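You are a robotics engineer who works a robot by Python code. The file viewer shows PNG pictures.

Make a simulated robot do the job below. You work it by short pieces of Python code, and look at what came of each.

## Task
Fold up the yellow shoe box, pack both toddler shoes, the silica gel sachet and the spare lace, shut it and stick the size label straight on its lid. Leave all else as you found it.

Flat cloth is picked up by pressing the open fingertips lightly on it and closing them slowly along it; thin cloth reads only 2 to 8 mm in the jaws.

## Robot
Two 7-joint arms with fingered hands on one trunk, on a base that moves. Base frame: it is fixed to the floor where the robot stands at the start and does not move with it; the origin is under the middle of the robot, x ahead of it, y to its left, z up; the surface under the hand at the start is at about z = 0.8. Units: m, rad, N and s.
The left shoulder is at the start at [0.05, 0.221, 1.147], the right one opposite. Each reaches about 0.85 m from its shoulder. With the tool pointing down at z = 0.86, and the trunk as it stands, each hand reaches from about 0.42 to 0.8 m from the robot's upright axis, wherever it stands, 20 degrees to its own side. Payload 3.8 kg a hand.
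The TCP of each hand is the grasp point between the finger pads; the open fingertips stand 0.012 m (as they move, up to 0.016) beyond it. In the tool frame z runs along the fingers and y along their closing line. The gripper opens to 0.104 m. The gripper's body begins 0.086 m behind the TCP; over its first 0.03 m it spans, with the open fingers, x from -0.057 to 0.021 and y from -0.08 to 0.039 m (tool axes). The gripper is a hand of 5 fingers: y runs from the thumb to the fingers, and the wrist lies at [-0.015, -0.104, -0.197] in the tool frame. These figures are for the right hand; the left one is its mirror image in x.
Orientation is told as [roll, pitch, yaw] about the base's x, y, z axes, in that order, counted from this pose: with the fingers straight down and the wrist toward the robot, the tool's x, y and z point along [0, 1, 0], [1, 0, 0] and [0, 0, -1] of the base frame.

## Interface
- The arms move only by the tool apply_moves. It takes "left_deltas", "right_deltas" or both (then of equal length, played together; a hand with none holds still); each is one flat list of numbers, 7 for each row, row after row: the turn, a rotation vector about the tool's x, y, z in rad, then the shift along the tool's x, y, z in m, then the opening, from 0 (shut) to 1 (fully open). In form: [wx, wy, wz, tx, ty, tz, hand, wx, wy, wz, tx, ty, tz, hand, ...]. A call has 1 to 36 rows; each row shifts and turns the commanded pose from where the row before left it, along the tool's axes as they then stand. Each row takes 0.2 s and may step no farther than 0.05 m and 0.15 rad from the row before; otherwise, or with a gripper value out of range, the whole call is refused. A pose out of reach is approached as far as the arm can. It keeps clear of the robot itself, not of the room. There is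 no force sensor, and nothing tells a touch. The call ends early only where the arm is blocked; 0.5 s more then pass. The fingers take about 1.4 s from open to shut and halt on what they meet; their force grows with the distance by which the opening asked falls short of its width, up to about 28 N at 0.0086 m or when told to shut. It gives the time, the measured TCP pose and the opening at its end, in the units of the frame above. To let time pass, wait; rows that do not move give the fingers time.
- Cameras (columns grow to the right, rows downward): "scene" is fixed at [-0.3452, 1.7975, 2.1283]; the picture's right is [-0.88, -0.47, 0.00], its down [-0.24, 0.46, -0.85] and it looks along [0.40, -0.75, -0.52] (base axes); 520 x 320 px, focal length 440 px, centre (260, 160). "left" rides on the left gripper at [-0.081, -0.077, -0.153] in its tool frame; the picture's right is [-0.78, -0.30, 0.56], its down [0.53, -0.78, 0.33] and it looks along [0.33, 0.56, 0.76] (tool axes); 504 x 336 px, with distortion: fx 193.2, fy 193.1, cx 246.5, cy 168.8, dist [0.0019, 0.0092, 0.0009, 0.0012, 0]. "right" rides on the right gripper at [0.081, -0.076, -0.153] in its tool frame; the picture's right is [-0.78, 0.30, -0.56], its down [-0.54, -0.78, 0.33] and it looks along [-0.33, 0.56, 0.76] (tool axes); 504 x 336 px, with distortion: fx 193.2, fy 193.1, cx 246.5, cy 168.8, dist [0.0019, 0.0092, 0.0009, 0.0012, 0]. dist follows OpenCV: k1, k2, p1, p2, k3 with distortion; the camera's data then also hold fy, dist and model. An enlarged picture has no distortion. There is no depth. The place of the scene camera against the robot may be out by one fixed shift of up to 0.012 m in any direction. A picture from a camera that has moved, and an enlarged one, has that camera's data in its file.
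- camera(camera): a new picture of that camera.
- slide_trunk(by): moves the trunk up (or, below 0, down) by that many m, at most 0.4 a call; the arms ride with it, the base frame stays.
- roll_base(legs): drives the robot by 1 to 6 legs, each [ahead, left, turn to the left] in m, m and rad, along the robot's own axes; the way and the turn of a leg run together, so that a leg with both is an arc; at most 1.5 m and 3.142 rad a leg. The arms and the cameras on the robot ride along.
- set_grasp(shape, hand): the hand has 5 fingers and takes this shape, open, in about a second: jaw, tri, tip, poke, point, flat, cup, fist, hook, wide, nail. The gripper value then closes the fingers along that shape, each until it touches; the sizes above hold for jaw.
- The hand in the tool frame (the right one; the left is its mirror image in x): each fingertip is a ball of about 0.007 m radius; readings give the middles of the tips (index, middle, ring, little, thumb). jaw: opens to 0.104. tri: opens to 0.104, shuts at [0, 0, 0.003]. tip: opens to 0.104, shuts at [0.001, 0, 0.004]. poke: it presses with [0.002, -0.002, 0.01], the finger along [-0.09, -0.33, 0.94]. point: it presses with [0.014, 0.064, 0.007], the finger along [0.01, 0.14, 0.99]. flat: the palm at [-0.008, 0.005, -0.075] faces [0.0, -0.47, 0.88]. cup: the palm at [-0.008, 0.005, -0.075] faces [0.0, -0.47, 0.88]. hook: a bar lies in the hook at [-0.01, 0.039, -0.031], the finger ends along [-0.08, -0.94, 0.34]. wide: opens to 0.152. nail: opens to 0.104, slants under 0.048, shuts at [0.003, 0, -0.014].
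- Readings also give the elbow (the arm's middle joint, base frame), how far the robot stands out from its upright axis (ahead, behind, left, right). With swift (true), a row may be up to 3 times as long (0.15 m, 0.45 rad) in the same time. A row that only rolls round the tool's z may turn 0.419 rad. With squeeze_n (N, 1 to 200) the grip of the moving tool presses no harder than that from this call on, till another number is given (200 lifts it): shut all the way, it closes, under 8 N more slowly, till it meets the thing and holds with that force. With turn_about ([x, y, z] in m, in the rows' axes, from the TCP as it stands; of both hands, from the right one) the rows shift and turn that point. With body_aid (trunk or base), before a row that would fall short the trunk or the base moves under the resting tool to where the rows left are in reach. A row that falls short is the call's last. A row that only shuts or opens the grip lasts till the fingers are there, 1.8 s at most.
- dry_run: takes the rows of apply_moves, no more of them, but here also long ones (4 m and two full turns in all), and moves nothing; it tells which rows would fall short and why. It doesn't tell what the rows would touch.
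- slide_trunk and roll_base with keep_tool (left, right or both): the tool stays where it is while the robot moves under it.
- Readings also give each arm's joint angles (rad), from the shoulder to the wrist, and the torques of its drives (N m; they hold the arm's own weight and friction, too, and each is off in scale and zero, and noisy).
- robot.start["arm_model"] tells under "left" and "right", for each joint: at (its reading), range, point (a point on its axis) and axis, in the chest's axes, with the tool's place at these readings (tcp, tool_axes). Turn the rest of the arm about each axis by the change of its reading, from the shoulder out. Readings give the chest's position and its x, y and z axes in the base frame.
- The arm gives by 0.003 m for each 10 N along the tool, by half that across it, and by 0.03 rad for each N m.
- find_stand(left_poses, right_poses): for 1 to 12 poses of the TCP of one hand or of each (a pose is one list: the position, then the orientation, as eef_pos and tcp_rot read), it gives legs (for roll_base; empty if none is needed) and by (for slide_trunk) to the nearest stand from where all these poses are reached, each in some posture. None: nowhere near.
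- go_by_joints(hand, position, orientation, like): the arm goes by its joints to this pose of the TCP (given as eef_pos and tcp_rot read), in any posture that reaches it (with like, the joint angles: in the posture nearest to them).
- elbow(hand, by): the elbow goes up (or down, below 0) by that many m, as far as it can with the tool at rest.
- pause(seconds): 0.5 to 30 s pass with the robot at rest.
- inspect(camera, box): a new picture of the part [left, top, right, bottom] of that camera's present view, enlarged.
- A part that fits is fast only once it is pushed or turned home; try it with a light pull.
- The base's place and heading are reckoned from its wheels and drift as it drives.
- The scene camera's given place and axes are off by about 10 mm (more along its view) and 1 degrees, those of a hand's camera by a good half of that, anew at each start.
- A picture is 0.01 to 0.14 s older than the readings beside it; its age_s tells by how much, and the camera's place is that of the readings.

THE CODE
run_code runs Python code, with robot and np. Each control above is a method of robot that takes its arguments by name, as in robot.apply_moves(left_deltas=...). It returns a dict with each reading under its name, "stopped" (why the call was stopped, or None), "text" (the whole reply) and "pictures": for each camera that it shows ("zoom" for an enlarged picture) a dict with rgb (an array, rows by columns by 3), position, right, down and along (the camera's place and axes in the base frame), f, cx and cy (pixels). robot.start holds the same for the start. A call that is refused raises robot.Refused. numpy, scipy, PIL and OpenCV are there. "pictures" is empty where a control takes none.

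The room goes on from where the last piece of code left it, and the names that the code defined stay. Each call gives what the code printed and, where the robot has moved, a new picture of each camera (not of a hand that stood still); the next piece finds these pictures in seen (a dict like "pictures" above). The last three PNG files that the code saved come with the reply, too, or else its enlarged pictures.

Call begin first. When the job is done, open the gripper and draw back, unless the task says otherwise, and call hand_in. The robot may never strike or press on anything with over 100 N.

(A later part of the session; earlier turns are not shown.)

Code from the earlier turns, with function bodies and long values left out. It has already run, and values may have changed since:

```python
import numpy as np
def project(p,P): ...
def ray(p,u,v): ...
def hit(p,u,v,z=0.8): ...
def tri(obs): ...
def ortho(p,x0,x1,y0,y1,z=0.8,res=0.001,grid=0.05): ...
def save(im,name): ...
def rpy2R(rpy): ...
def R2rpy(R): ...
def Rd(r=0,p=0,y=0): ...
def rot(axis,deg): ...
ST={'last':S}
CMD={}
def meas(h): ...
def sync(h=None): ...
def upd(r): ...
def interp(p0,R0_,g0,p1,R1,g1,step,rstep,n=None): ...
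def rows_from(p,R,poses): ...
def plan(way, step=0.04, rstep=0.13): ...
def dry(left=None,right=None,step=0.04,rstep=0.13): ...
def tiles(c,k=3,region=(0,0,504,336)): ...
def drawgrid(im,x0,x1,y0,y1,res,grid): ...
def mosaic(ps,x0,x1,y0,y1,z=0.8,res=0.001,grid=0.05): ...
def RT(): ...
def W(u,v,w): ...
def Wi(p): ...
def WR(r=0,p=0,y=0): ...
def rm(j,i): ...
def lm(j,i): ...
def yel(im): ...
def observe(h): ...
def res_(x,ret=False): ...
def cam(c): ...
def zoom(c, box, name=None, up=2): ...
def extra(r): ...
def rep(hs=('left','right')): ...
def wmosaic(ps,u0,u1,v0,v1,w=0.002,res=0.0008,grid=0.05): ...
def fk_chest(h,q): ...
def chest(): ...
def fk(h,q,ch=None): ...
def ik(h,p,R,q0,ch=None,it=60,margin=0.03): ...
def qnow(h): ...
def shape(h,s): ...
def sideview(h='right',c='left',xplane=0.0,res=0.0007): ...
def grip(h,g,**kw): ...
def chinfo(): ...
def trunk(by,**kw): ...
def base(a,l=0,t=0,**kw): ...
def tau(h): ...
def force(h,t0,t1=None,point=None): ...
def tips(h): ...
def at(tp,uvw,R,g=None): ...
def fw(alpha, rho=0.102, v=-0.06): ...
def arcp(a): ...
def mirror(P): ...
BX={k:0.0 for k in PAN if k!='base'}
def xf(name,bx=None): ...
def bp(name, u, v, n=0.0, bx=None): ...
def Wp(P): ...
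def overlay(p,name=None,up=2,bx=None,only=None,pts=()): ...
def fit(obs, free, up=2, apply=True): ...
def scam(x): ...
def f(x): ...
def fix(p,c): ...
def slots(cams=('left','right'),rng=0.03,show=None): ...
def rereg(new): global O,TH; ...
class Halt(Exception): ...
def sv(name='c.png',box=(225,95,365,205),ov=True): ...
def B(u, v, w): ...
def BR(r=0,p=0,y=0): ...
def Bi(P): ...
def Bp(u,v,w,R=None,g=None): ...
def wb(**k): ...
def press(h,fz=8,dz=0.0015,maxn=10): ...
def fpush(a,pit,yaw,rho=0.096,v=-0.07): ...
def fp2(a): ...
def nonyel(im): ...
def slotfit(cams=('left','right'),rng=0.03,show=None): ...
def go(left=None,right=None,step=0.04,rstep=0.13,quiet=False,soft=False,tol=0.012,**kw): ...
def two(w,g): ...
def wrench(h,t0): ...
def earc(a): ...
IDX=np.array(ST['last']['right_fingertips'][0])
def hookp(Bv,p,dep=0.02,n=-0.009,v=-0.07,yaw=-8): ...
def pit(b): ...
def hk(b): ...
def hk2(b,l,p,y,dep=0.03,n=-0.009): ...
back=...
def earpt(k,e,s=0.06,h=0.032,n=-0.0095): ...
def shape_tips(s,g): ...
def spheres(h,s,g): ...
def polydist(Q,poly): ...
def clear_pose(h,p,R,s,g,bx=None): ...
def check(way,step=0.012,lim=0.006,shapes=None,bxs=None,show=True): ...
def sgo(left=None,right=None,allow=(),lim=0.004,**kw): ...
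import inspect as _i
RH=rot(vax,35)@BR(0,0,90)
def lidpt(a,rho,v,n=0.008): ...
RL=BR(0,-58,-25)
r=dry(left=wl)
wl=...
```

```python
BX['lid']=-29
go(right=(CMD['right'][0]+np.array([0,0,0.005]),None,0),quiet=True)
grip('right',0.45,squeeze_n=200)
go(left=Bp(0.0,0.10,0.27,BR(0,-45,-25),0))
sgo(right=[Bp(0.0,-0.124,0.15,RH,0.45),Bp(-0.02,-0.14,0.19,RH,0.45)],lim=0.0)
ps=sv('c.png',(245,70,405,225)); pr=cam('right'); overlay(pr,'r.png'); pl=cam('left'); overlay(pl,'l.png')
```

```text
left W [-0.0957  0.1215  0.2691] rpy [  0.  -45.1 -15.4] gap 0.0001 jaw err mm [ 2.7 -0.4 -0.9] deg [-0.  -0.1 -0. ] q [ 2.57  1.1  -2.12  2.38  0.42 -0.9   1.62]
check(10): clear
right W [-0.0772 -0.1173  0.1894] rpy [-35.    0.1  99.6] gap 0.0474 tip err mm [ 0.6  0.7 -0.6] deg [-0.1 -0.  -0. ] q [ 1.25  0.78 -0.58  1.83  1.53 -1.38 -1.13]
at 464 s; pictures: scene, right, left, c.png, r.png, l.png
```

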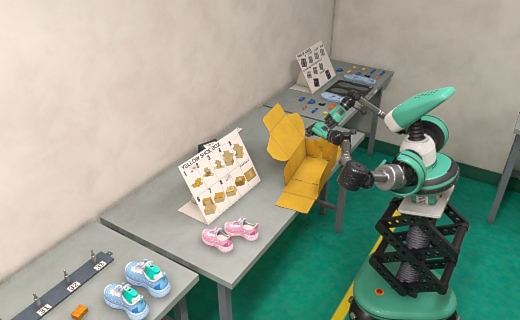

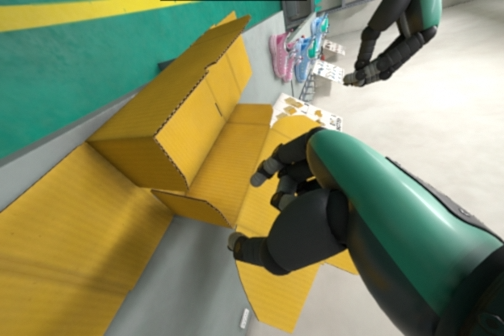

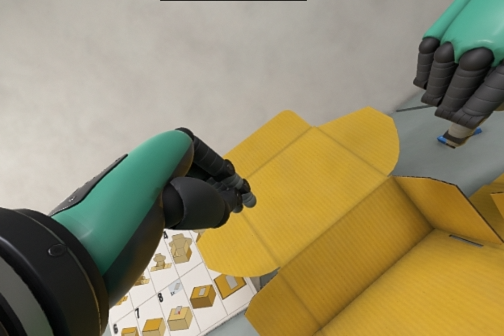

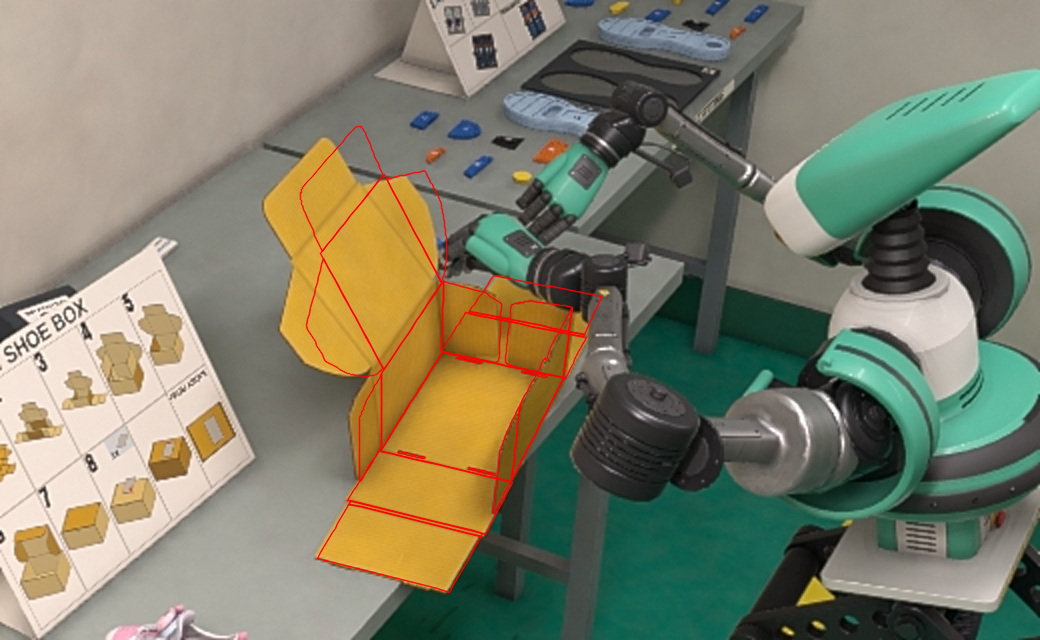

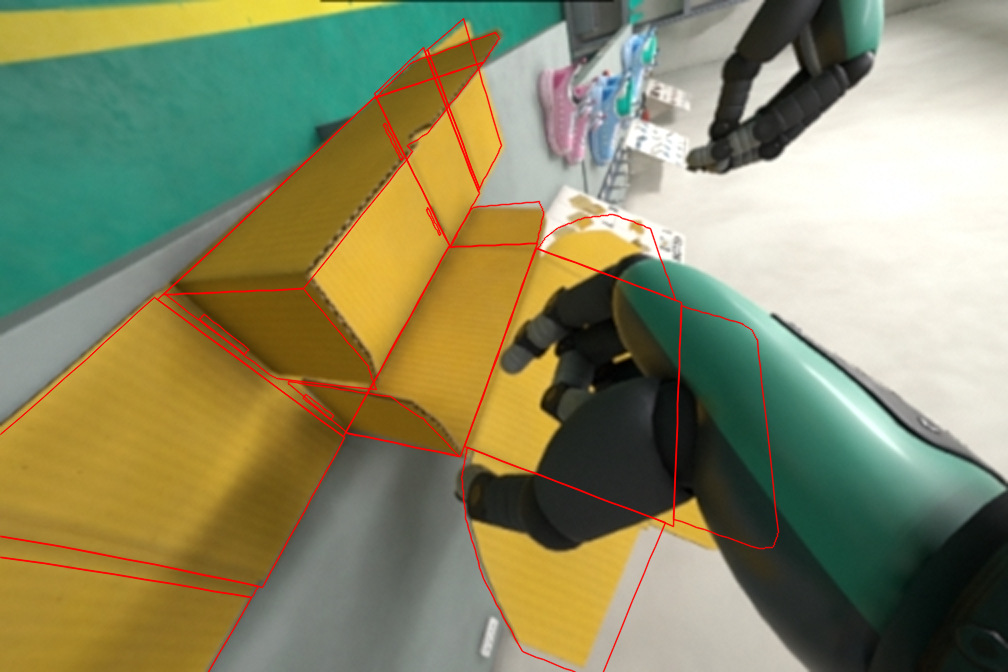

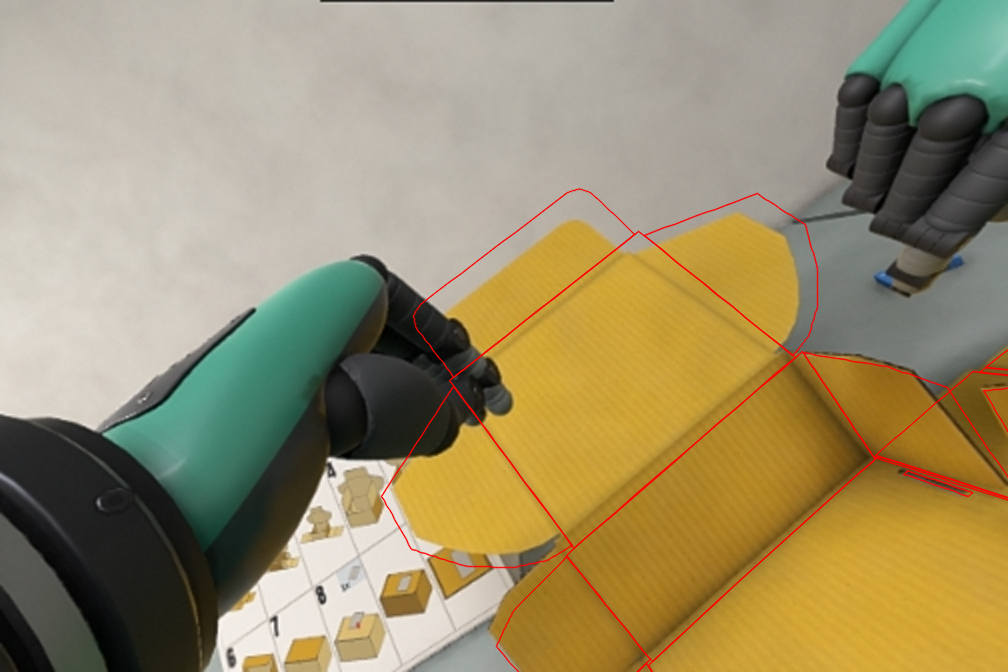

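```python
fit([(pl,'lid',0.372,-0.117,622,253),(pl,'lid',0.2015,-0.117,785,349),(ps,'lid',0.372,0.117,291,259),(ps,'lid',0.2015,0.117,371,373),(pl,'lid',0.2015,0.117,562,538)],['B','lid'])
upd(robot.pause(seconds=5))
ps=sv('c.png',(245,70,405,225)); pl=cam('left'); overlay(pl,'l.png')
```

```text
{'B': 80.9173, 'lid': -31.5794} res mm [ 8.1 -1.2 -6.   7.8 -0.3  1.9  1.8 -6.7  5.2 -0.2]
at 469 s; pictures: scene, c.png, l.png
```

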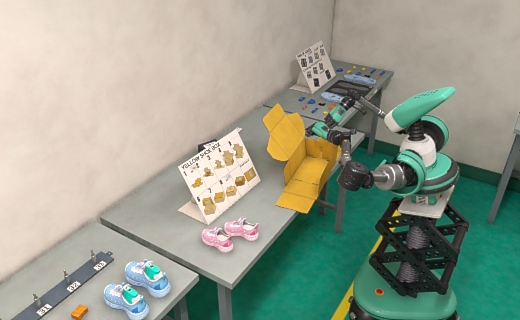

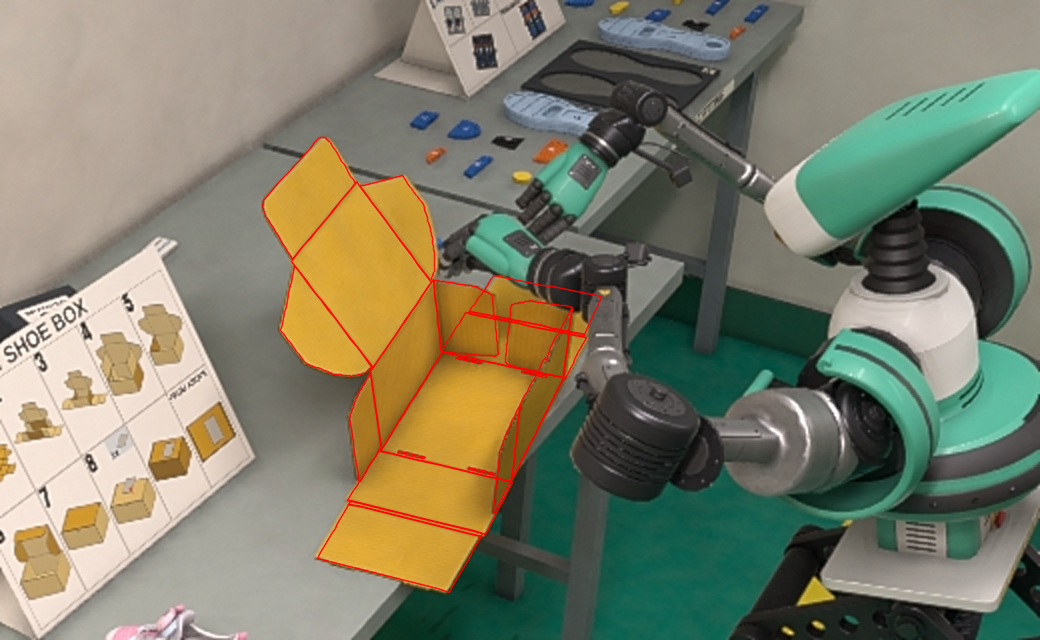

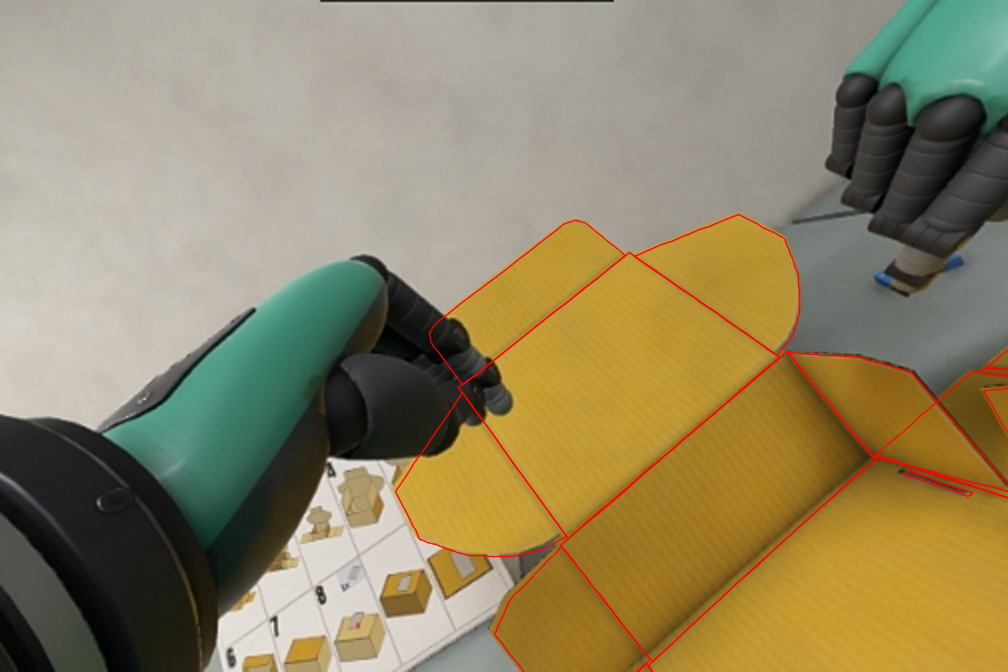

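```python
go(right=Bp(-0.01,-0.03,0.22,BR(0,0,30),0.6),left=Bp(-0.05,0.26,0.24,BR(0,-17,-70),0))
shape('right','jaw'); shape('left','point')
RHo=BR(0,-0.7,0)
wr=[Bp(0,-0.02,0.16,RHo,0.88),Bp(0,-0.02,0.02,RHo,0.88)]
check(dict(right=wr)); dry(right=wr)
IDXL=IDX*np.array([-1,1,1]); print(IDXL, Bi(tips('left')).round(3))
RL=BR(0,-17,-90)
def earway(k,R,tp,es=(-14,0,15,30,45,60,75,90,102,115)): return [at(tp,earpt(k,e),R,1.0) for e in es]
for k in('eBL','eFL'):
    w=earway(k,RL,IDXL); up0=(w[0][0]+np.array([0,0,0.12]),RL,1.0)
    print(k); check(dict(left=[up0,w[0]])); dry(left=[up0]+w)
```

```text
left W [-0.1728  0.2707  0.2402] rpy [ -0.1 -17.2 -60.2] gap 0.0001 jaw err mm [ 1.7 -0.5  0.2] deg [-0.3 -0.   0.1] q [ 2.5   1.5  -1.92  1.93  2.29 -1.09 -0.66]
right W [-0.0866 -0.0068  0.2206] rpy [ 0.1  0.1 39.6] gap 0.0623 tip err mm [-0.2  1.1  0.6] deg [ 0.   0.2 -0. ] q [ 1.53  0.4  -0.79  1.67  1.1  -1.64  0.31]
check(19): r thumb-base 5@18
every row is in reach
right fingertips at the last pose, as now bent (base frame): [[0.415, -0.078, 0.818], [0.418, -0.095, 0.817], [0.42, -0.111, 0.821], [0.419, -0.127, 0.839], [0.299, -0.096, 0.817]]
[-0.0135  0.0629  0.0007] [[-0.041  0.197  0.261]
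 [-0.047  0.284  0.288]
 [-0.034  0.293  0.293]
 [-0.023  0.298  0.296]
 [-0.059  0.231  0.276]]
eBL
check(28): l ring-dL -5@17; l lit-dL 1@17; l mid-dL 1@18; l idx-dL 0@18; l idx-eBL 3@21; l thumb-eBL 6@23
every row is in reach
left fingertips at the last pose, as now bent (base frame): [[0.379, 0.039, 0.844], [0.394, 0.125, 0.872], [0.409, 0.131, 0.878], [0.42, 0.133, 0.88], [0.37, 0.076, 0.858]]
eFL
check(20): l mid-eFL 4@19
every row is in reach
left fingertips at the last pose, as now bent (base frame): [[0.318, 0.033, 0.836], [0.333, 0.119, 0.865], [0.348, 0.124, 0.871], [0.359, 0.126, 0.873], [0.309, 0.07, 0.85]]
at 474 s; pictures: scene, right, left
```

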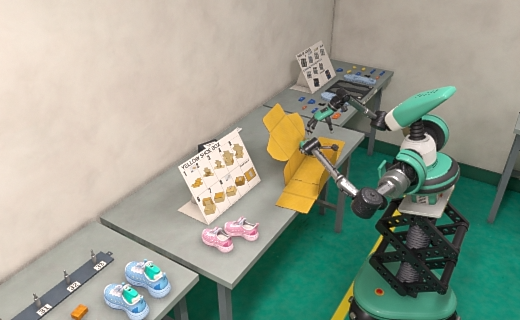

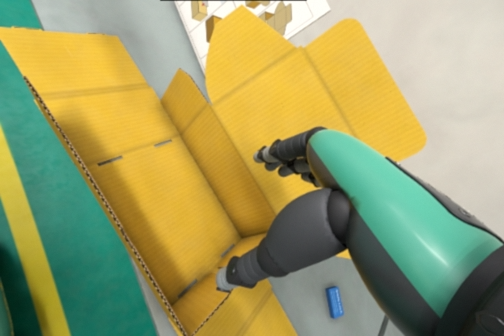

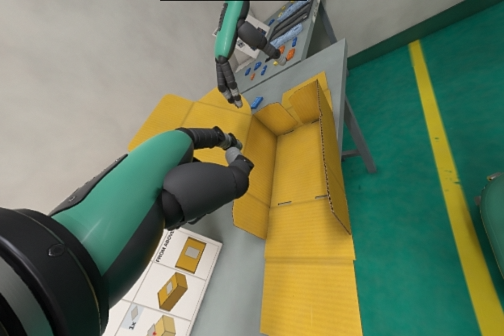

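```python
sgo(right=wr,allow=('base',))
press('right',fz=16)
es=(-14,0,15,30,45,60,75,90,102,115)
def arccheck(h,k,way,es,lim=0.005):
    res={}
    for (p,R,g),e in zip(way,es):
        c,_,_=clear_pose(h,p,R,ST['last'][h+'_shape'],g,wb(**{k:max(e,0)}))
        for kk,d in c.items():
            if d<lim and d<res.get(kk,(1,))[0]: res[kk]=(d,e)
    return '; '.join('%s-%s %.0f@%d'%(kk+(d*1000,e)) for kk,(d,e) in res.items())
for pit in(-17,-30,-40):
  for yaw in(-90,-75):
    RL=BR(0,pit,yaw)
    for k in('eBL','eFL'):
        print(pit,yaw,k,arccheck('left',k,earway(k,RL,IDXL),es))
```

```text
check(19): clear
right W [-0.0783  0.0035  0.0187] rpy [-0.1 -0.7  9.4] gap 0.0958 jaw err mm [-0.1 -0.1 -1.3] deg [-0.1 -0.1 -0.2] q [ 1.26  0.44 -1.1   1.79  0.57 -1.48  0.94]
right press 9 F [-5.2 -2.1 16.5] lag mm 7.3 tips w [0.0111 0.011  0.0149 0.0309 0.0095] TCP [-0.0016 -0.0189  0.0138]
-17 -90 eBL idx-eBL -5@0
-17 -90 eFL mid-eFL 4@-14; idx-eFL -4@0
-17 -75 eBL idx-eBL -10@0; thumb-eBL 3@-14
-17 -75 eFL idx-eFL -0@115
-30 -90 eBL idx-eBL -3@0
-30 -90 eFL idx-eFL -2@0
-30 -75 eBL idx-eBL -8@0
-30 -75 eFL idx-eFL 0@115
-40 -90 eBL idx-eBL -2@0
-40 -90 eFL idx-eFL -2@0
-40 -75 eBL idx-eBL -8@0
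-40 -75 eFL idx-eFL 0@115
at 481 s; pictures: scene, right
```

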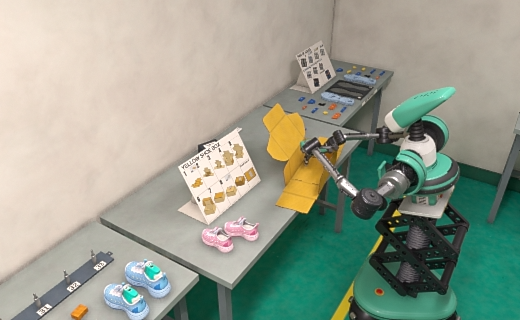

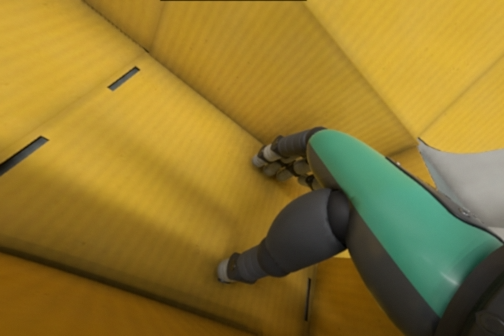

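```python
RL=BR(0,-28,-90)
w=earway('eBL',RL,IDXL,(-18,0,15,30,45,60,75,90,102,115))
pre=[at(IDXL,B(0.06,0.27,0.16),RL,1.0),at(IDXL,B(0.11,0.245,0.06),RL,1.0),w[0]]
r=dry(left=pre+w[1:])
assert 'every row is in reach' in r['text']
sgo(left=pre,lim=0.003)
go(left=w[1:],step=0.012)
BX['eBL']=115
overlay(cam('right'),'r1.png')
upd(robot.pause(seconds=11))
back=[at(IDXL,earpt('eBL',e),RL,1.0) for e in (100,80,60)]
go(left=back,step=0.015)
BX['eBL']=90
overlay(cam('right'),'r.png'); overlay(cam('left'),'l.png')
```

```text
left hand would fall short: row 8 (row 8: the arm is stretched; short by 0.015 m and 0.0 rad; another posture of the arm reaches the last pose; with body_aid the robot looks for a place from which the rows are in reach)
left fingertips at the last pose, as now bent (base frame): [[0.379, 0.04, 0.843], [0.393, 0.131, 0.86], [0.408, 0.138, 0.864], [0.42, 0.14, 0.867], [0.371, 0.081, 0.851]]
Traceback (most recent call last):
  File "code101", line 5, in <module>
    assert 'every row is in reach' in r['text']
           ^^^^^^^^^^^^^^^^^^^^^^^^^^^^^^^^^^^^
AssertionError
at 481 s; pictures: scene
```

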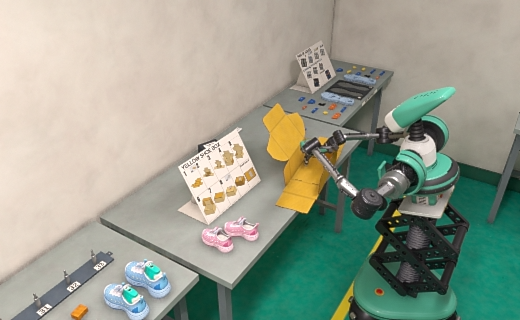

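```python
for pit,yaw in((-28,-80),(-28,-70),(-22,-80)):
    RA=BR(0,pit,yaw); RL=BR(0,-24,-90)
    pre=[at(IDXL,B(0.06,0.25,0.14),RA,1.0),at(IDXL,B(0.112,0.228,0.055),RA,1.0),at(IDXL,earpt('eBL',-20),RA,1.0)]
    w=[at(IDXL,earpt('eBL',e),BR(0,pit,max(-90,yaw-e/3)),1.0) for e in (0,15,30,45,60,75,90,102,115)]
    print(pit,yaw); check(dict(left=pre)); r=dry(left=pre+w); print(arccheck('left','eBL',w,(0,15,30,45,60,75,90,102,115)))
```

```text
-28 -80
check(29): clear
every row is in reach
left fingertips at the last pose, as now bent (base frame): [[0.379, 0.04, 0.843], [0.393, 0.131, 0.86], [0.408, 0.138, 0.864], [0.42, 0.14, 0.867], [0.371, 0.081, 0.851]]
idx-eBL -6@0
-28 -70
check(29): l idx-eBL 6@28; l thumb-eBL 3@28
every row is in reach
left fingertips at the last pose, as now bent (base frame): [[0.379, 0.04, 0.843], [0.393, 0.131, 0.86], [0.408, 0.138, 0.864], [0.42, 0.141, 0.867], [0.371, 0.082, 0.851]]
idx-eBL -9@0
-22 -80
check(29): clear
every row is in reach
left fingertips at the last pose, as now bent (base frame): [[0.379, 0.04, 0.843], [0.393, 0.128, 0.869], [0.408, 0.135, 0.874], [0.42, 0.137, 0.876], [0.371, 0.08, 0.855]]
idx-eBL -7@0
at 481 s; pictures: scene
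```

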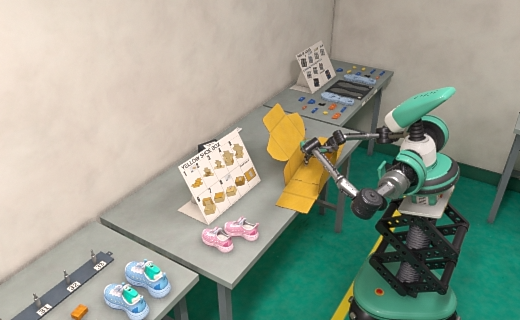

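```python
pit,yaw=-28,-80
RA=BR(0,pit,yaw); RL=BR(0,pit,-90)
pre=[at(IDXL,B(0.06,0.25,0.14),RA,1.0),at(IDXL,B(0.112,0.228,0.055),RA,1.0),at(IDXL,earpt('eBL',-20),RA,1.0)]
w=[at(IDXL,earpt('eBL',e),BR(0,pit,max(-90,yaw-e/3)),1.0) for e in (0,15,30,45,60,75,90,102,115)]
sgo(left=pre,lim=0.003)
go(left=w,step=0.012)
BX['eBL']=115
overlay(cam('right'),'r1.png')
upd(robot.pause(seconds=11))
back=[at(IDXL,earpt('eBL',e),RL,1.0) for e in (100,80,60)]
go(left=back,step=0.015)
BX['eBL']=90
overlay(cam('right'),'r.png'); overlay(cam('left'),'l.png')
```

```text
check(29): clear
left W [0.0033 0.2766 0.    ] rpy [  0.2 -28.1 -70.2] gap 0.0001 point err mm [2.4 0.3 1. ] deg [-0.  -0.2  0.2] q [ 1.42  0.82 -1.31  0.84  2.57 -1.17 -1.61]
left W [-0.0616  0.1931  0.0135] rpy [  0.1 -28.3 -80.2] gap 0.0001 point err mm [1.3 0.2 0.6] deg [-0.3 -0.1  0.2] q [ 1.32  0.93 -1.22  1.28  2.46 -1.08 -1.48]
left W [-0.0611  0.2479  0.0112] rpy [  0.2 -28.3 -80.2] gap 0.0959 point err mm [ 0.1 -1.1  0.1] deg [-0.3 -0.2  0.2] q [ 1.33  0.96 -1.21  1.16  2.51 -1.2  -1.57]
at 500 s; pictures: scene, left, r1.png, r.png, l.png
```

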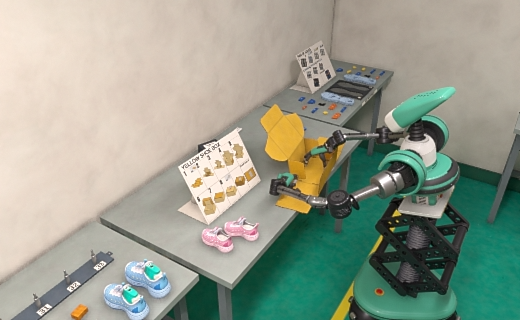

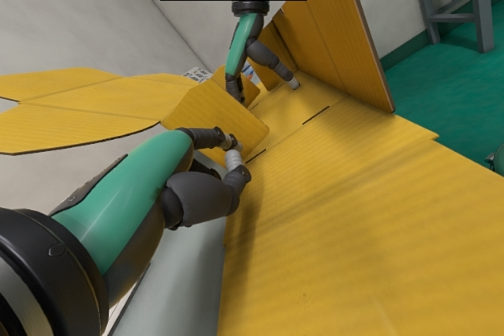

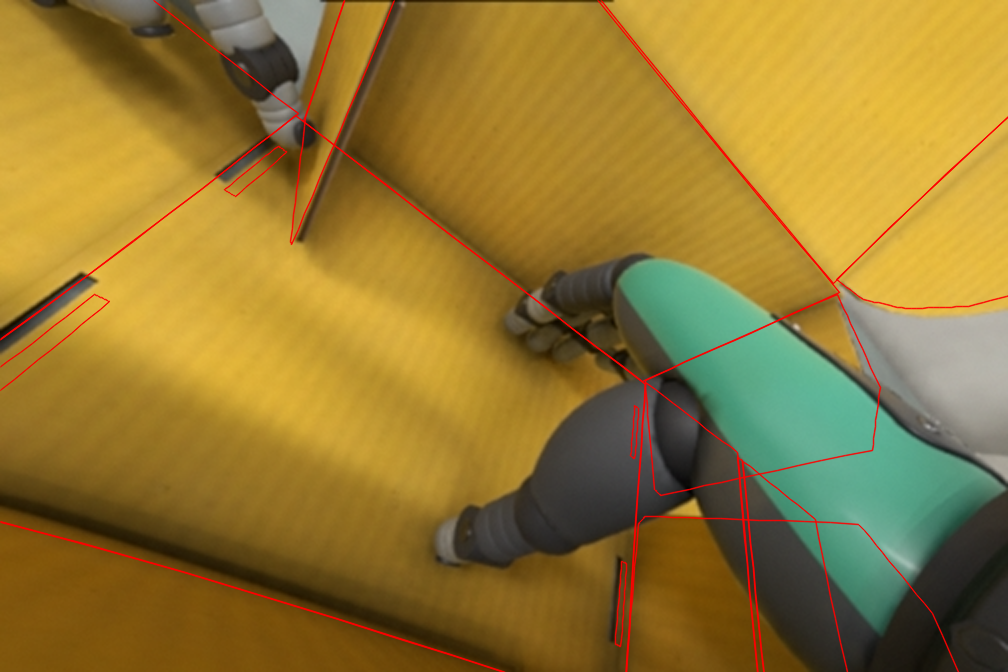

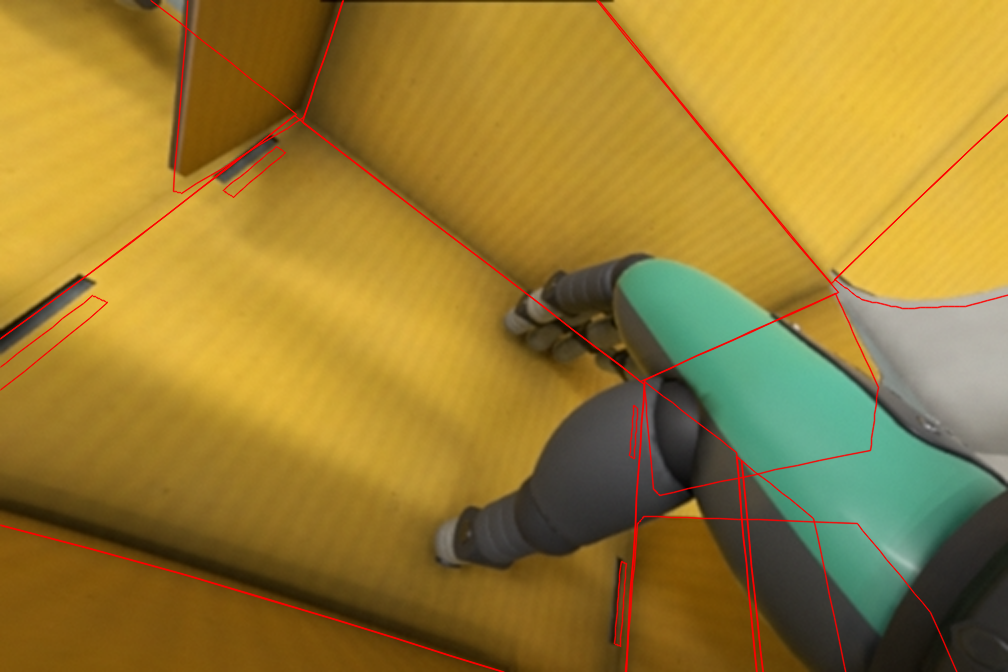

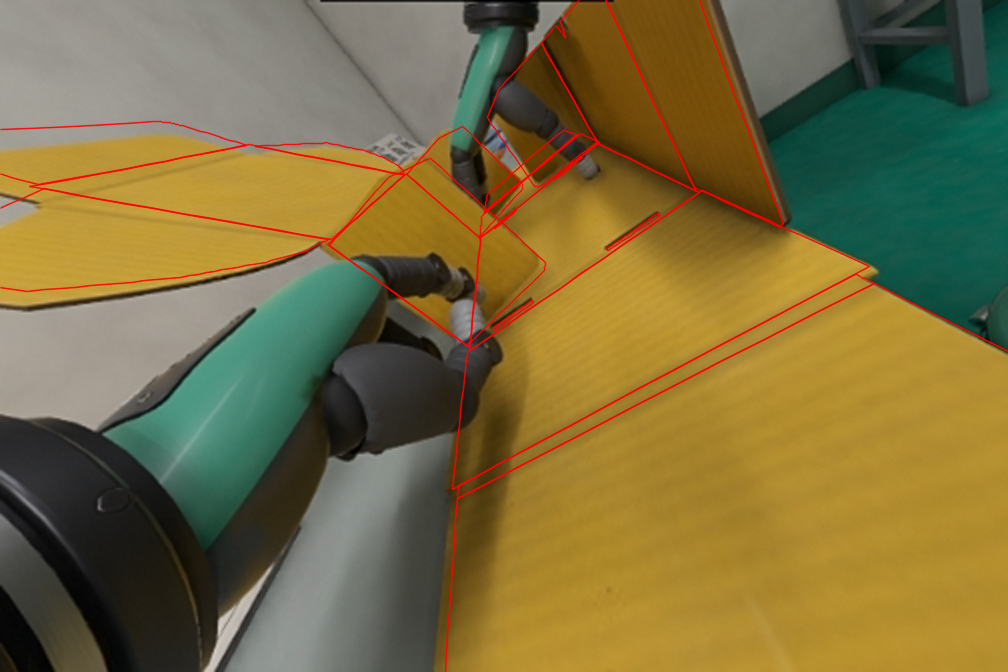

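```python
BX['B']=78.5
RL=BR(0,-20,-85)
es=(0,15,30,45,60,75,90,102,115)
pre=[at(IDXL,B(0.0,0.245,0.06),RL,1.0),at(IDXL,B(-0.04,0.25,0.07),RL,1.0),at(IDXL,B(-0.135,0.25,0.07),RL,1.0),at(IDXL,earpt('eFL',-22),RL,1.0)]
w=[at(IDXL,earpt('eFL',e),RL,1.0) for e in es]
check(dict(left=pre)); r=dry(left=pre+w); print(arccheck('left','eFL',w,es))
assert 'every row is in reach' in r['text']
sgo(left=pre,lim=0.003)
go(left=w,step=0.012)
BX['eFL']=115
overlay(cam('right'),'r1.png')
upd(robot.pause(seconds=11))
back=[at(IDXL,earpt('eFL',e),RL,1.0) for e in (100,80,60)]
go(left=back,step=0.015)
BX['eFL']=90
overlay(cam('right'),'r.png'); overlay(cam('left'),'l.png')
```

```text
check(28): clear
every row is in reach
left fingertips at the last pose, as now bent (base frame): [[0.318, 0.034, 0.834], [0.324, 0.122, 0.864], [0.339, 0.13, 0.869], [0.351, 0.133, 0.871], [0.306, 0.073, 0.848]]
idx-eFL -2@0
check(28): clear
left W [-0.2281  0.2376  0.0111] rpy [ -0.1 -20.1 -75.3] gap 0.0959 point err mm [ 1.2 -1.3 -0.5] deg [-0.1  0.   0. ] q [ 1.19  1.57 -1.28  2.04  2.46 -0.79 -1.4 ]
left W [-0.129   0.1861  0.0138] rpy [  0.  -20.2 -75.3] gap 0.0959 point err mm [ 0.5 -0.   0.6] deg [-0.2 -0.   0. ] q [ 1.33  1.18 -1.29  1.74  2.28 -0.84 -1.19]
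left W [-0.1497  0.2392  0.0133] rpy [  0.1 -20.2 -75.3] gap 0.0 point err mm [0.  0.7 0.3] deg [-0.1 -0.1  0.1] q [ 1.26  1.31 -1.24  1.75  2.38 -0.91 -1.32]
at 519 s; pictures: scene, left, r1.png, r.png, l.png
```

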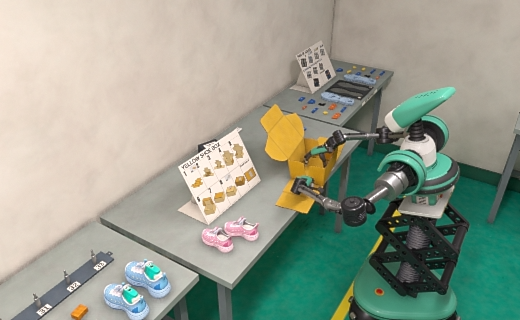

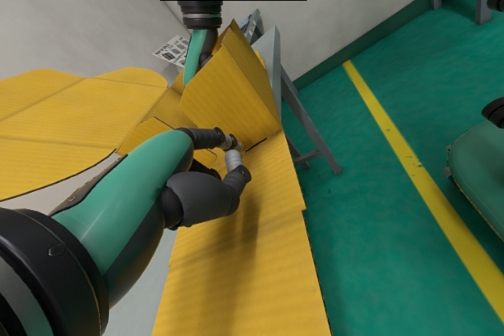

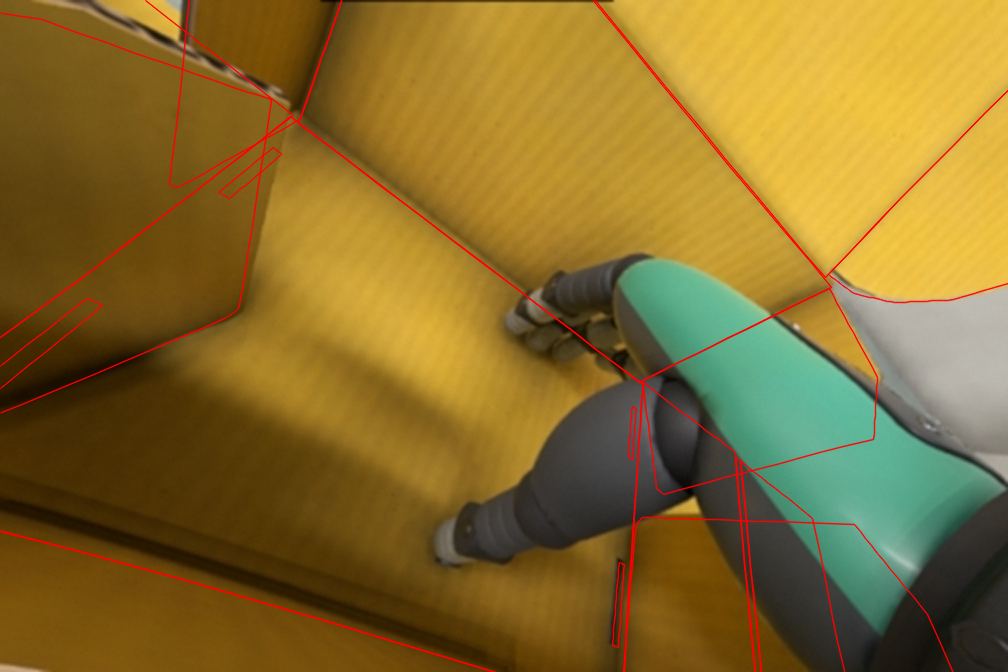

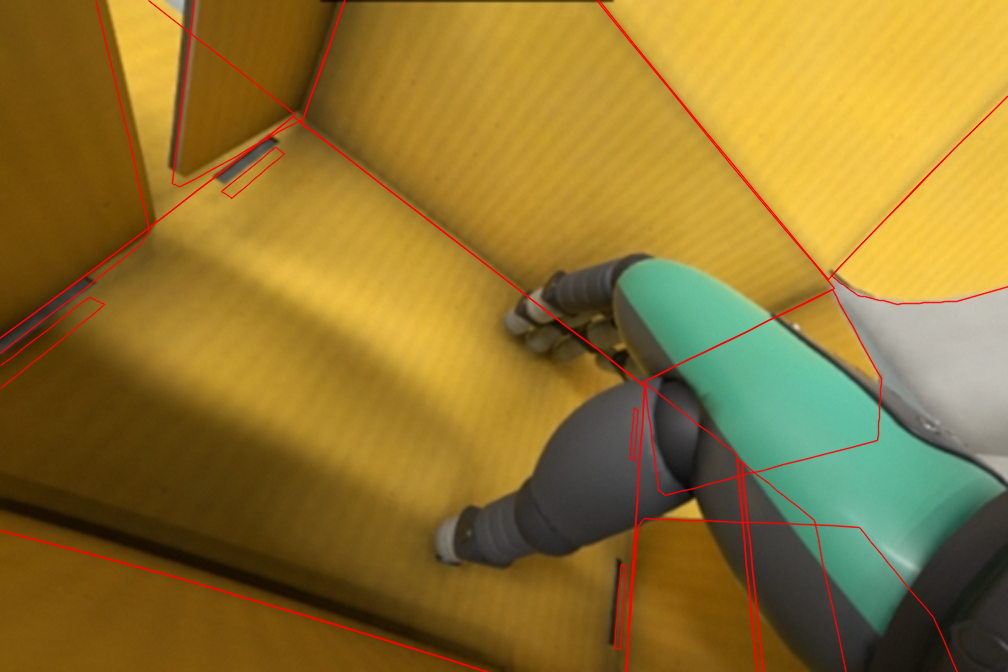

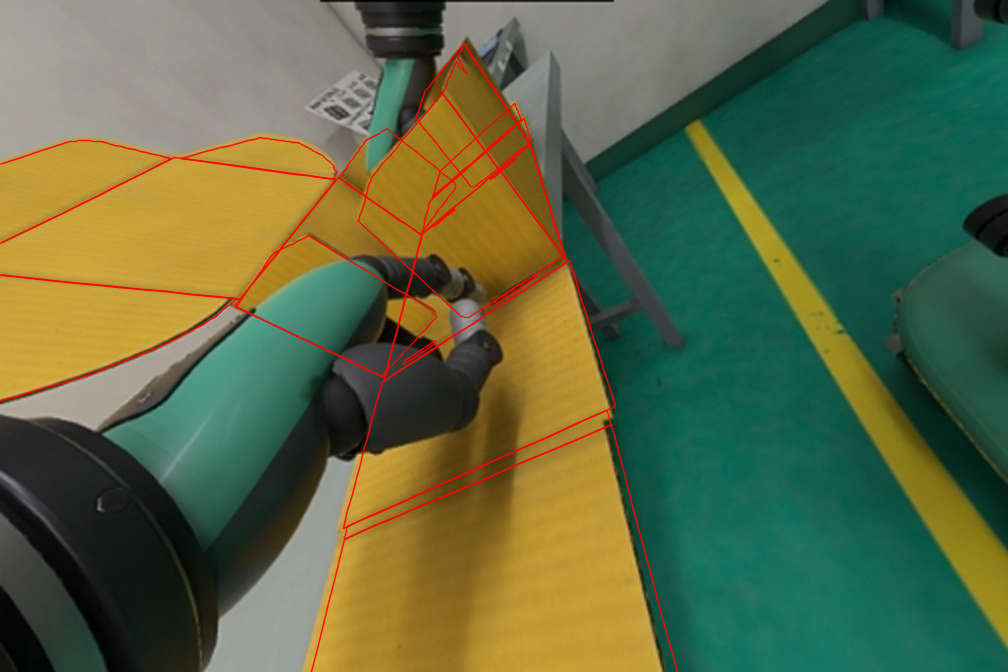

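```python
sgo(left=[at(IDXL,B(-0.05,0.21,0.07),RL,1.0),at(IDXL,B(-0.12,0.25,0.12),RL,1.0)])
def sweepclear(h,p,R,s,g,side='L'):
    out=1
    for phi in range(0,181,15):
        c,_,_=clear_pose(h,p,R,s,g,wb(**{'s'+side:90,'r'+side:phi/2,'i'+side:phi/2}))
        for k,d in c.items():
            if k[1]=='i'+side and d<out: out=d; w=(k,phi)
    return round(out*1000),w
for yaw in(0,20,35,50,70):
  for v in(-0.03,-0.045,-0.06):
    p,R,g=Bp(0,v,0.014,BR(0,-0.7,yaw),0.88)
    c,_,_=clear_pose('right',p,R,'jaw',g)
    print(yaw,v,sweepclear('right',p,R,'jaw',g),[(str(k[0]),k[1],round(d*1000)) for k,d in c.items() if d<0.01 and k[1] not in('base','table')])
```

```text
check(14): clear
left W [-0.2447  0.3099  0.099 ] rpy [  0.2 -20.1 -75.3] gap 0.0 point err mm [-1.  -0.6 -0.1] deg [-0.  -0.2  0.1] q [ 1.27  1.76 -1.15  2.    2.61 -1.07 -1.41]
0 -0.03 (-13, ((np.str_('cam'), 'iL'), 60)) [('wrist', 'F', 10)]
0 -0.045 (-20, ((np.str_('cam'), 'iL'), 60)) [('wrist', 'F', 10)]
0 -0.06 (-20, ((np.str_('cam'), 'iL'), 60)) [('wrist', 'F', 10), ('palm', 'eBR', 6), ('lit', 'eBR', 6)]
20 -0.03 (4, ((np.str_('cam'), 'iL'), 60)) []
20 -0.045 (11, ((np.str_('cam'), 'iL'), 60)) []
20 -0.06 (20, ((np.str_('cam'), 'iL'), 75)) []
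35 -0.03 (10, ((np.str_('idx'), 'iL'), 105)) []
35 -0.045 (24, ((np.str_('idx'), 'iL'), 105)) []
35 -0.06 (39, ((np.str_('idx'), 'iL'), 105)) [('wrist', 'eFR', 10)]
50 -0.03 (4, ((np.str_('idx'), 'iL'), 120)) []
50 -0.045 (18, ((np.str_('idx'), 'iL'), 120)) []
50 -0.06 (33, ((np.str_('idx'), 'iL'), 105)) [('wrist', 'eFR', 8), ('palm', 'eBR', 10)]
70 -0.03 (-1, ((np.str_('idx'), 'iL'), 120)) []
70 -0.045 (12, ((np.str_('idx'), 'iL'), 120)) []
70 -0.06 (27, ((np.str_('idx'), 'iL'), 120)) [('thumb', 'eFR', 6), ('palm', 'eBR', 8)]
at 521 s; pictures: scene, left
```

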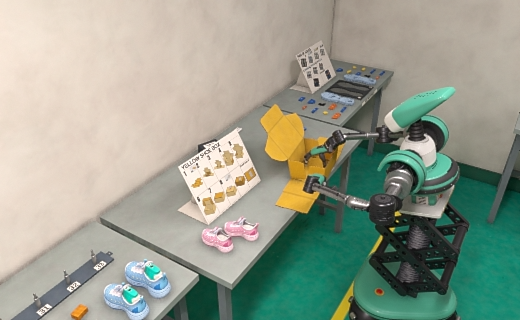

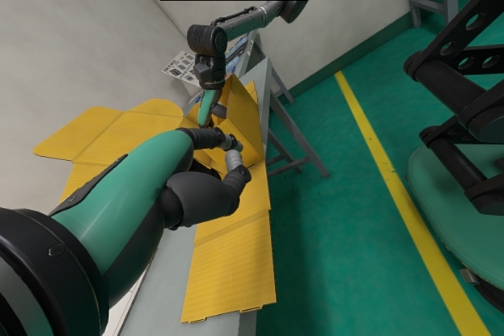

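```python
go(right=Bp(0,-0.02,0.035,RHo,0.88),quiet=True)
RHo=BR(0,-0.7,35)
sgo(right=[Bp(0,-0.05,0.035,RHo,0.88),Bp(0,-0.05,0.018,RHo,0.88)],allow=('base',))
press('right',fz=14)
def sidept(side,a,r,u,n=-0.0095):
    sv_=1 if side=='L' else -1
    return bp('s'+side,u,sv_*(0.129+r),n,wb(**{'s'+side:a}))
def nearest(h,pose,bx,s=None,lim=0.006):
    c,_,_=clear_pose(h,pose[0],pose[1],s or ST['last'][h+'_shape'],pose[2],bx)
    return [(str(k[0]),k[1],round(d*1000)) for k,d in c.items() if d<lim]
for pit,yaw in((-80,0),(-80,-20),(-75,-35)):
    R0=BR(0,pit,yaw)
    pre=[at(IDXL,B(-0.16,0.24,0.06),R0,1.0),at(IDXL,B(-0.13,0.225,-0.02),R0,1.0),at(IDXL,B(-0.07,0.225,-0.02),R0,1.0)]
    print(pit,yaw); check(dict(left=pre))
    w=[at(IDXL,sidept('L',a,0.095,u),R0,1.0) for a,u in((0,-0.07),(15,-0.068),(30,-0.06),(45,-0.05),(60,-0.04),(75,-0.035))]
    dry(left=pre+w)
    for p_,a in zip(w,(0,15,30,45,60,75)): print('  ',a,nearest('left',p_,wb(sL=a)))
```

```text
check(10): r thumb-base 3@9
right W [-0.0744 -0.0246  0.0185] rpy [ 0.1 -0.9 44.8] gap 0.092 jaw err mm [-1.2  1.4  0.5] deg [ 0.2 -0.1  0.2] q [ 1.26  0.61 -1.03  1.73  1.05 -1.16  0.17]
right press 8 F [-1.3 -3.2 15.8] lag mm 7.5 tips w [0.0109 0.011  0.0148 0.0309 0.0098] TCP [ 0.0008 -0.05    0.0135]
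-80 0
check(35): clear
left hand would fall short: row 8, 9, 10, 11, 12, 13, 14, 15, 16, 17, 18, 19, 21, 22, 23, 24, 25 (row 8: joint 2, 3 at its end (1 is at the shoulder); short by 0.003 m and 0.035 rad; another posture of the arm reaches the last pose; with body_aid the robot looks for a place from which the rows are in reach)
left fingertips at the last pose, as now bent (base frame): [[0.305, 0.087, 0.89], [0.235, 0.103, 0.831], [0.227, 0.118, 0.83], [0.223, 0.129, 0.83], [0.274, 0.079, 0.863]]
   0 [('idx', 'sL', 0)]
   15 [('idx', 'sL', 0)]
   30 [('idx', 'sL', 0)]
   45 [('idx', 'sL', 0)]
   60 [('idx', 'sL', 0)]
   75 [('idx', 'sL', 0), ('thumb', 'sL', 3)]
-80 -20
check(46): l wrist-table -50@39; l cam-table -24@42; l palm-table -14@42; l thumb-table -17@44; l ring-table -10@45; l mid-table -9@45; l lit-table -10@45; l idx-table 4@45
left hand would fall short: row 7, 8, 9, 10, 11, 12, 13, 14, 15, 16, 17, 18, 19, 20, 21, 28, 29, 30, 31, 32 (row 7: joint 3, 5 at its end (1 is at the shoulder); short by 0.004 m and 0.105 rad; the last pose is in reach with the trunk moved by -0.1 m; with body_aid the robot looks for a place from which the rows are in reach)
left fingertips at the last pose, as now bent (base frame): [[0.306, 0.087, 0.89], [0.354, 0.091, 0.81], [0.358, 0.106, 0.802], [0.36, 0.117, 0.798], [0.325, 0.075, 0.853]]
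   0 [('idx', 'sL', 1), ('ring', 'table', -10), ('cam', 'table', -24), ('wrist', 'table', -50), ('idx', 'table', 4), ('thumb', 'table', -17), ('mid', 'table', -9), ('palm', 'table', -14), ('lit', 'table', -10)]
   15 [('idx', 'sL', 1), ('ring', 'table', -10), ('cam', 'table', -24), ('wrist', 'table', -50), ('idx', 'table', 2), ('thumb', 'table', -17), ('mid', 'table', -9), ('palm', 'table', -14), ('lit', 'table', -10)]
   30 [('idx', 'sL', 1), ('ring', 'table', -10), ('cam', 'table', -24), ('wrist', 'table', -50), ('idx', 'table', -7), ('thumb', 'table', -17), ('mid', 'table', -10), ('palm', 'table', -14), ('lit', 'table', -10)]
   45 [('idx', 'sL', 1), ('ring', 'table', -10), ('cam', 'table', -24), ('wrist', 'table', -50), ('idx', 'table', -10), ('thumb', 'table', -17), ('mid', 'table', -10), ('palm', 'table', -14), ('lit', 'table', -10)]
   60 [('idx', 'sL', 0), ('thumb', 'sL', 6), ('ring', 'table', -10), ('cam', 'table', -24), ('wrist', 'table', -50), ('idx', 'table', -10), ('thumb', 'table', -17), ('mid', 'table', -10), ('palm', 'table', -14), ('lit', 'table', -10)]
   75 [('thumb', 'base', -3), ('thumb', 'eBL', 1), ('idx', 'sL', 0), ('thumb', 'sL', -8), ('ring', 'table', -10), ('cam', 'table', -24), ('wrist', 'table', -50), ('idx', 'table', -9), ('thumb', 'table', -17), ('mid', 'table', -8), ('palm', 'table', -14), ('lit', 'table', -10)]
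-75 -35
check(47): l cam-F 3@29; l wrist-eFL -37@33; l wrist-eBL -30@36; l idx-sL -10@37; l mid-sL -10@38; l ring-sL -11@38; l lit-sL -10@39; l ring-table -10@39; l lit-table -10@39; l palm-eFL -14@40; l cam-base -20@40; l thumb-eFL -1@40; l cam-table -24@40; l mid-table -10@40; l palm-base -12@40; l thumb-sL -18@40; l thumb-base -5@40; l wrist-base -51@41; l palm-sL -15@41; l wrist-table -49@41; l palm-table -14@41; l thumb-table -17@41; l wrist-B -50@42; l idx-table -10@42; l wrist-sL -19@43; l palm-eBL -1@46; hands - 7@46; l cam-B 2@46
left hand would fall short: row 18, 19, 20, 21, 23, 24, 25, 26, 29, 30, 31, 32 (row 18: joint 3, 6 at its end (1 is at the shoulder); short by 0.005 m and 0.122 rad; no clear posture reaches the last pose from here; it does with the base 0.141 m ahead and -0.141 to the left and the trunk moved by -0.15; with body_aid the robot looks for a place from which the rows are in reach)
left fingertips at the last pose, as now bent (base frame): [[0.306, 0.087, 0.889], [0.386, 0.047, 0.916], [0.401, 0.055, 0.917], [0.41, 0.063, 0.918], [0.334, 0.056, 0.899]]
   0 [('cam', 'base', -22), ('wrist', 'base', -28), ('thumb', 'base', -8), ('palm', 'base', -11), ('cam', 'B', 0), ('wrist', 'B', -37), ('wrist', 'eBL', -22), ('thumb', 'eBL', 1), ('palm', 'eBL', -9), ('ring', 'sL', -10), ('wrist', 'sL', -15), ('idx', 'sL', 1), ('thumb', 'sL', -17), ('mid', 'sL', -7), ('palm', 'sL', -14), ('lit', 'sL', -10), ('ring', 'table', -10), ('cam', 'table', -24), ('wrist', 'table', -37), ('idx', 'table', -10), ('thumb', 'table', -15), ('mid', 'table', -10), ('palm', 'table', -14), ('lit', 'table', -10)]
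   15 [('cam', 'base', -4), ('wrist', 'base', -3), ('cam', 'B', 3), ('wrist', 'B', -34), ('wrist', 'eBL', -21), ('thumb', 'eBL', -5), ('palm', 'eBL', -11), ('ring', 'sL', -9), ('wrist', 'sL', 3), ('idx', 'sL', 1), ('thumb', 'sL', -3), ('mid', 'sL', -10), ('palm', 'sL', -13), ('lit', 'sL', -10), ('ring', 'table', -3), ('cam', 'table', -2), ('wrist', 'table', -12), ('idx', 'table', -10), ('mid', 'table', -8), ('palm', 'table', -12), ('lit', 'table', 4)]
   30 [('cam', 'B', -1), ('wrist', 'B', -37), ('palm', 'B', 5), ('wrist', 'eBL', -14), ('thumb', 'eBL', -12), ('palm', 'eBL', -14), ('ring', 'sL', -11), ('idx', 'sL', -9), ('thumb', 'sL', 4), ('mid', 'sL', -11), ('palm', 'sL', -12), ('lit', 'sL', -11)]
   45 [('cam', 'B', -6), ('wrist', 'B', -36), ('palm', 'B', -7), ('wrist', 'eBL', -1), ('thumb', 'eBL', -17), ('palm', 'eBL', -14), ('wrist', 'lid', -6), ('ring', 'sL', -7), ('idx', 'sL', -9), ('mid', 'sL', -3), ('palm', 'sL', -8), ('lit', 'sL', -9)]
   60 [('thumb', 'eFL', 3), ('cam', 'B', -6), ('wrist', 'B', -29), ('palm', 'B', -14), ('idx', 'eBL', -6), ('thumb', 'eBL', -10), ('palm', 'eBL', -12), ('wrist', 'lid', -22), ('palm', 'lid', 0), ('palm', 'dL', 3), ('ring', 'sL', -6), ('idx', 'sL', -8), ('mid', 'sL', -2), ('palm', 'sL', -2), ('lit', 'sL', -9), ('ring', 'rL', 5), ('lit', 'rL', 4)]
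   75 [('idx', 'eFL', 3), ('thumb', 'eFL', -5), ('cam', 'B', -3), ('wrist', 'B', -27), ('palm', 'B', -13), ('ring', 'eBL', -8), ('idx', 'eBL', -5), ('mid', 'eBL', -11), ('palm', 'eBL', -13), ('lit', 'eBL', -4), ('cam', 'lid', 2), ('wrist', 'lid', -28), ('palm', 'lid', -12), ('ring', 'sL', -8), ('idx', 'sL', -7), ('mid', 'sL', -1), ('palm', 'sL', 1), ('lit', 'sL', -10), ('ring', 'rL', 2), ('lit', 'rL', 1)]
at 528 s; pictures: scene, right
```

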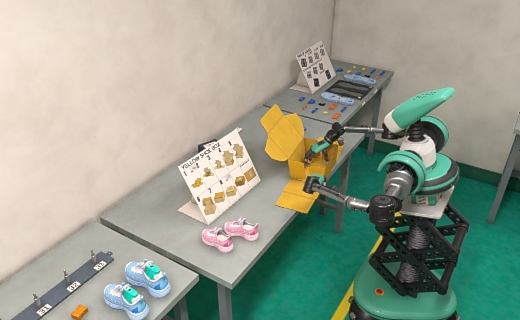

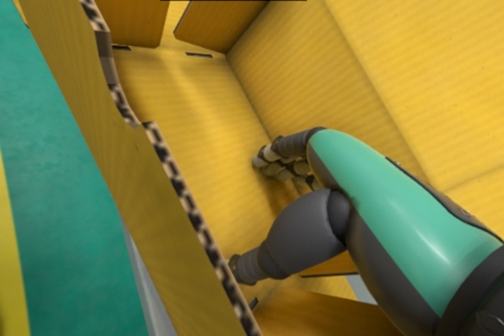

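```python
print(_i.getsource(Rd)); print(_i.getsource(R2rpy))
import types
used=set()
def names(c):
    s=set(c.co_names)
    for k in c.co_consts:
        if isinstance(k,types.CodeType): s|=names(k)
    return s
for n_,f_ in list(globals().items()):
    if isinstance(f_,types.FunctionType) and f_.__globals__ is globals(): used|=names(f_.__code__)
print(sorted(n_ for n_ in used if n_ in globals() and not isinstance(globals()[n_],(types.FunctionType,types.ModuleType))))
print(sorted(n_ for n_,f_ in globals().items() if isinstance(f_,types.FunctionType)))
R0=np.array([[0,1,0],[1,0,0],[0,0,-1.]])
rep()
```

```text
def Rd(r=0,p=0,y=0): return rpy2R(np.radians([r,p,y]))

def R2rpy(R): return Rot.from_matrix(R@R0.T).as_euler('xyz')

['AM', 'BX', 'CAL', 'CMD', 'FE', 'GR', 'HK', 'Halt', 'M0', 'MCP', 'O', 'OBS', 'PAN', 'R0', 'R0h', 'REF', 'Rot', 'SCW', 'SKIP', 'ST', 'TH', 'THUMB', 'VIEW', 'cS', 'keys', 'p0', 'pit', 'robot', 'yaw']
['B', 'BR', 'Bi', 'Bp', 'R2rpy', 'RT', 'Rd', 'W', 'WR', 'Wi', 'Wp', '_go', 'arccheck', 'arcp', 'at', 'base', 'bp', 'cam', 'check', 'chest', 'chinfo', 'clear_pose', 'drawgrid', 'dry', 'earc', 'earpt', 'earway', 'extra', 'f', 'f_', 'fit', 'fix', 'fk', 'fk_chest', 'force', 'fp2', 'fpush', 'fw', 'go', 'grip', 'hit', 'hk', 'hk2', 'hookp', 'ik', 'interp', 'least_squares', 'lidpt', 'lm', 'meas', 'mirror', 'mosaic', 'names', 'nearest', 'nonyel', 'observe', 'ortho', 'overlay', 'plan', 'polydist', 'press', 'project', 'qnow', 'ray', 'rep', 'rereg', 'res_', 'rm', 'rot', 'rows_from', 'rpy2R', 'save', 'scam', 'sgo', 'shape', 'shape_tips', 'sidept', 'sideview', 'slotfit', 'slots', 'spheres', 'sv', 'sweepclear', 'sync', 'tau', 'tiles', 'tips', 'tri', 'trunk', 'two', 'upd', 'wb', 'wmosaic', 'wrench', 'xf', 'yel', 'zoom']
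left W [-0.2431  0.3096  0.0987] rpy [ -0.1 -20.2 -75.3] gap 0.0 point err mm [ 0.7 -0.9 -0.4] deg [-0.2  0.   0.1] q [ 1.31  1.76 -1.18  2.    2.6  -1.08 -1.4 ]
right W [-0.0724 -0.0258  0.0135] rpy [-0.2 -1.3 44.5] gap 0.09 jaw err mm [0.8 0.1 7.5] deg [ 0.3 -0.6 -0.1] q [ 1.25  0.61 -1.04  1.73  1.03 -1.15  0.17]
at 528 s; pictures: none, as the robot has not moved
```

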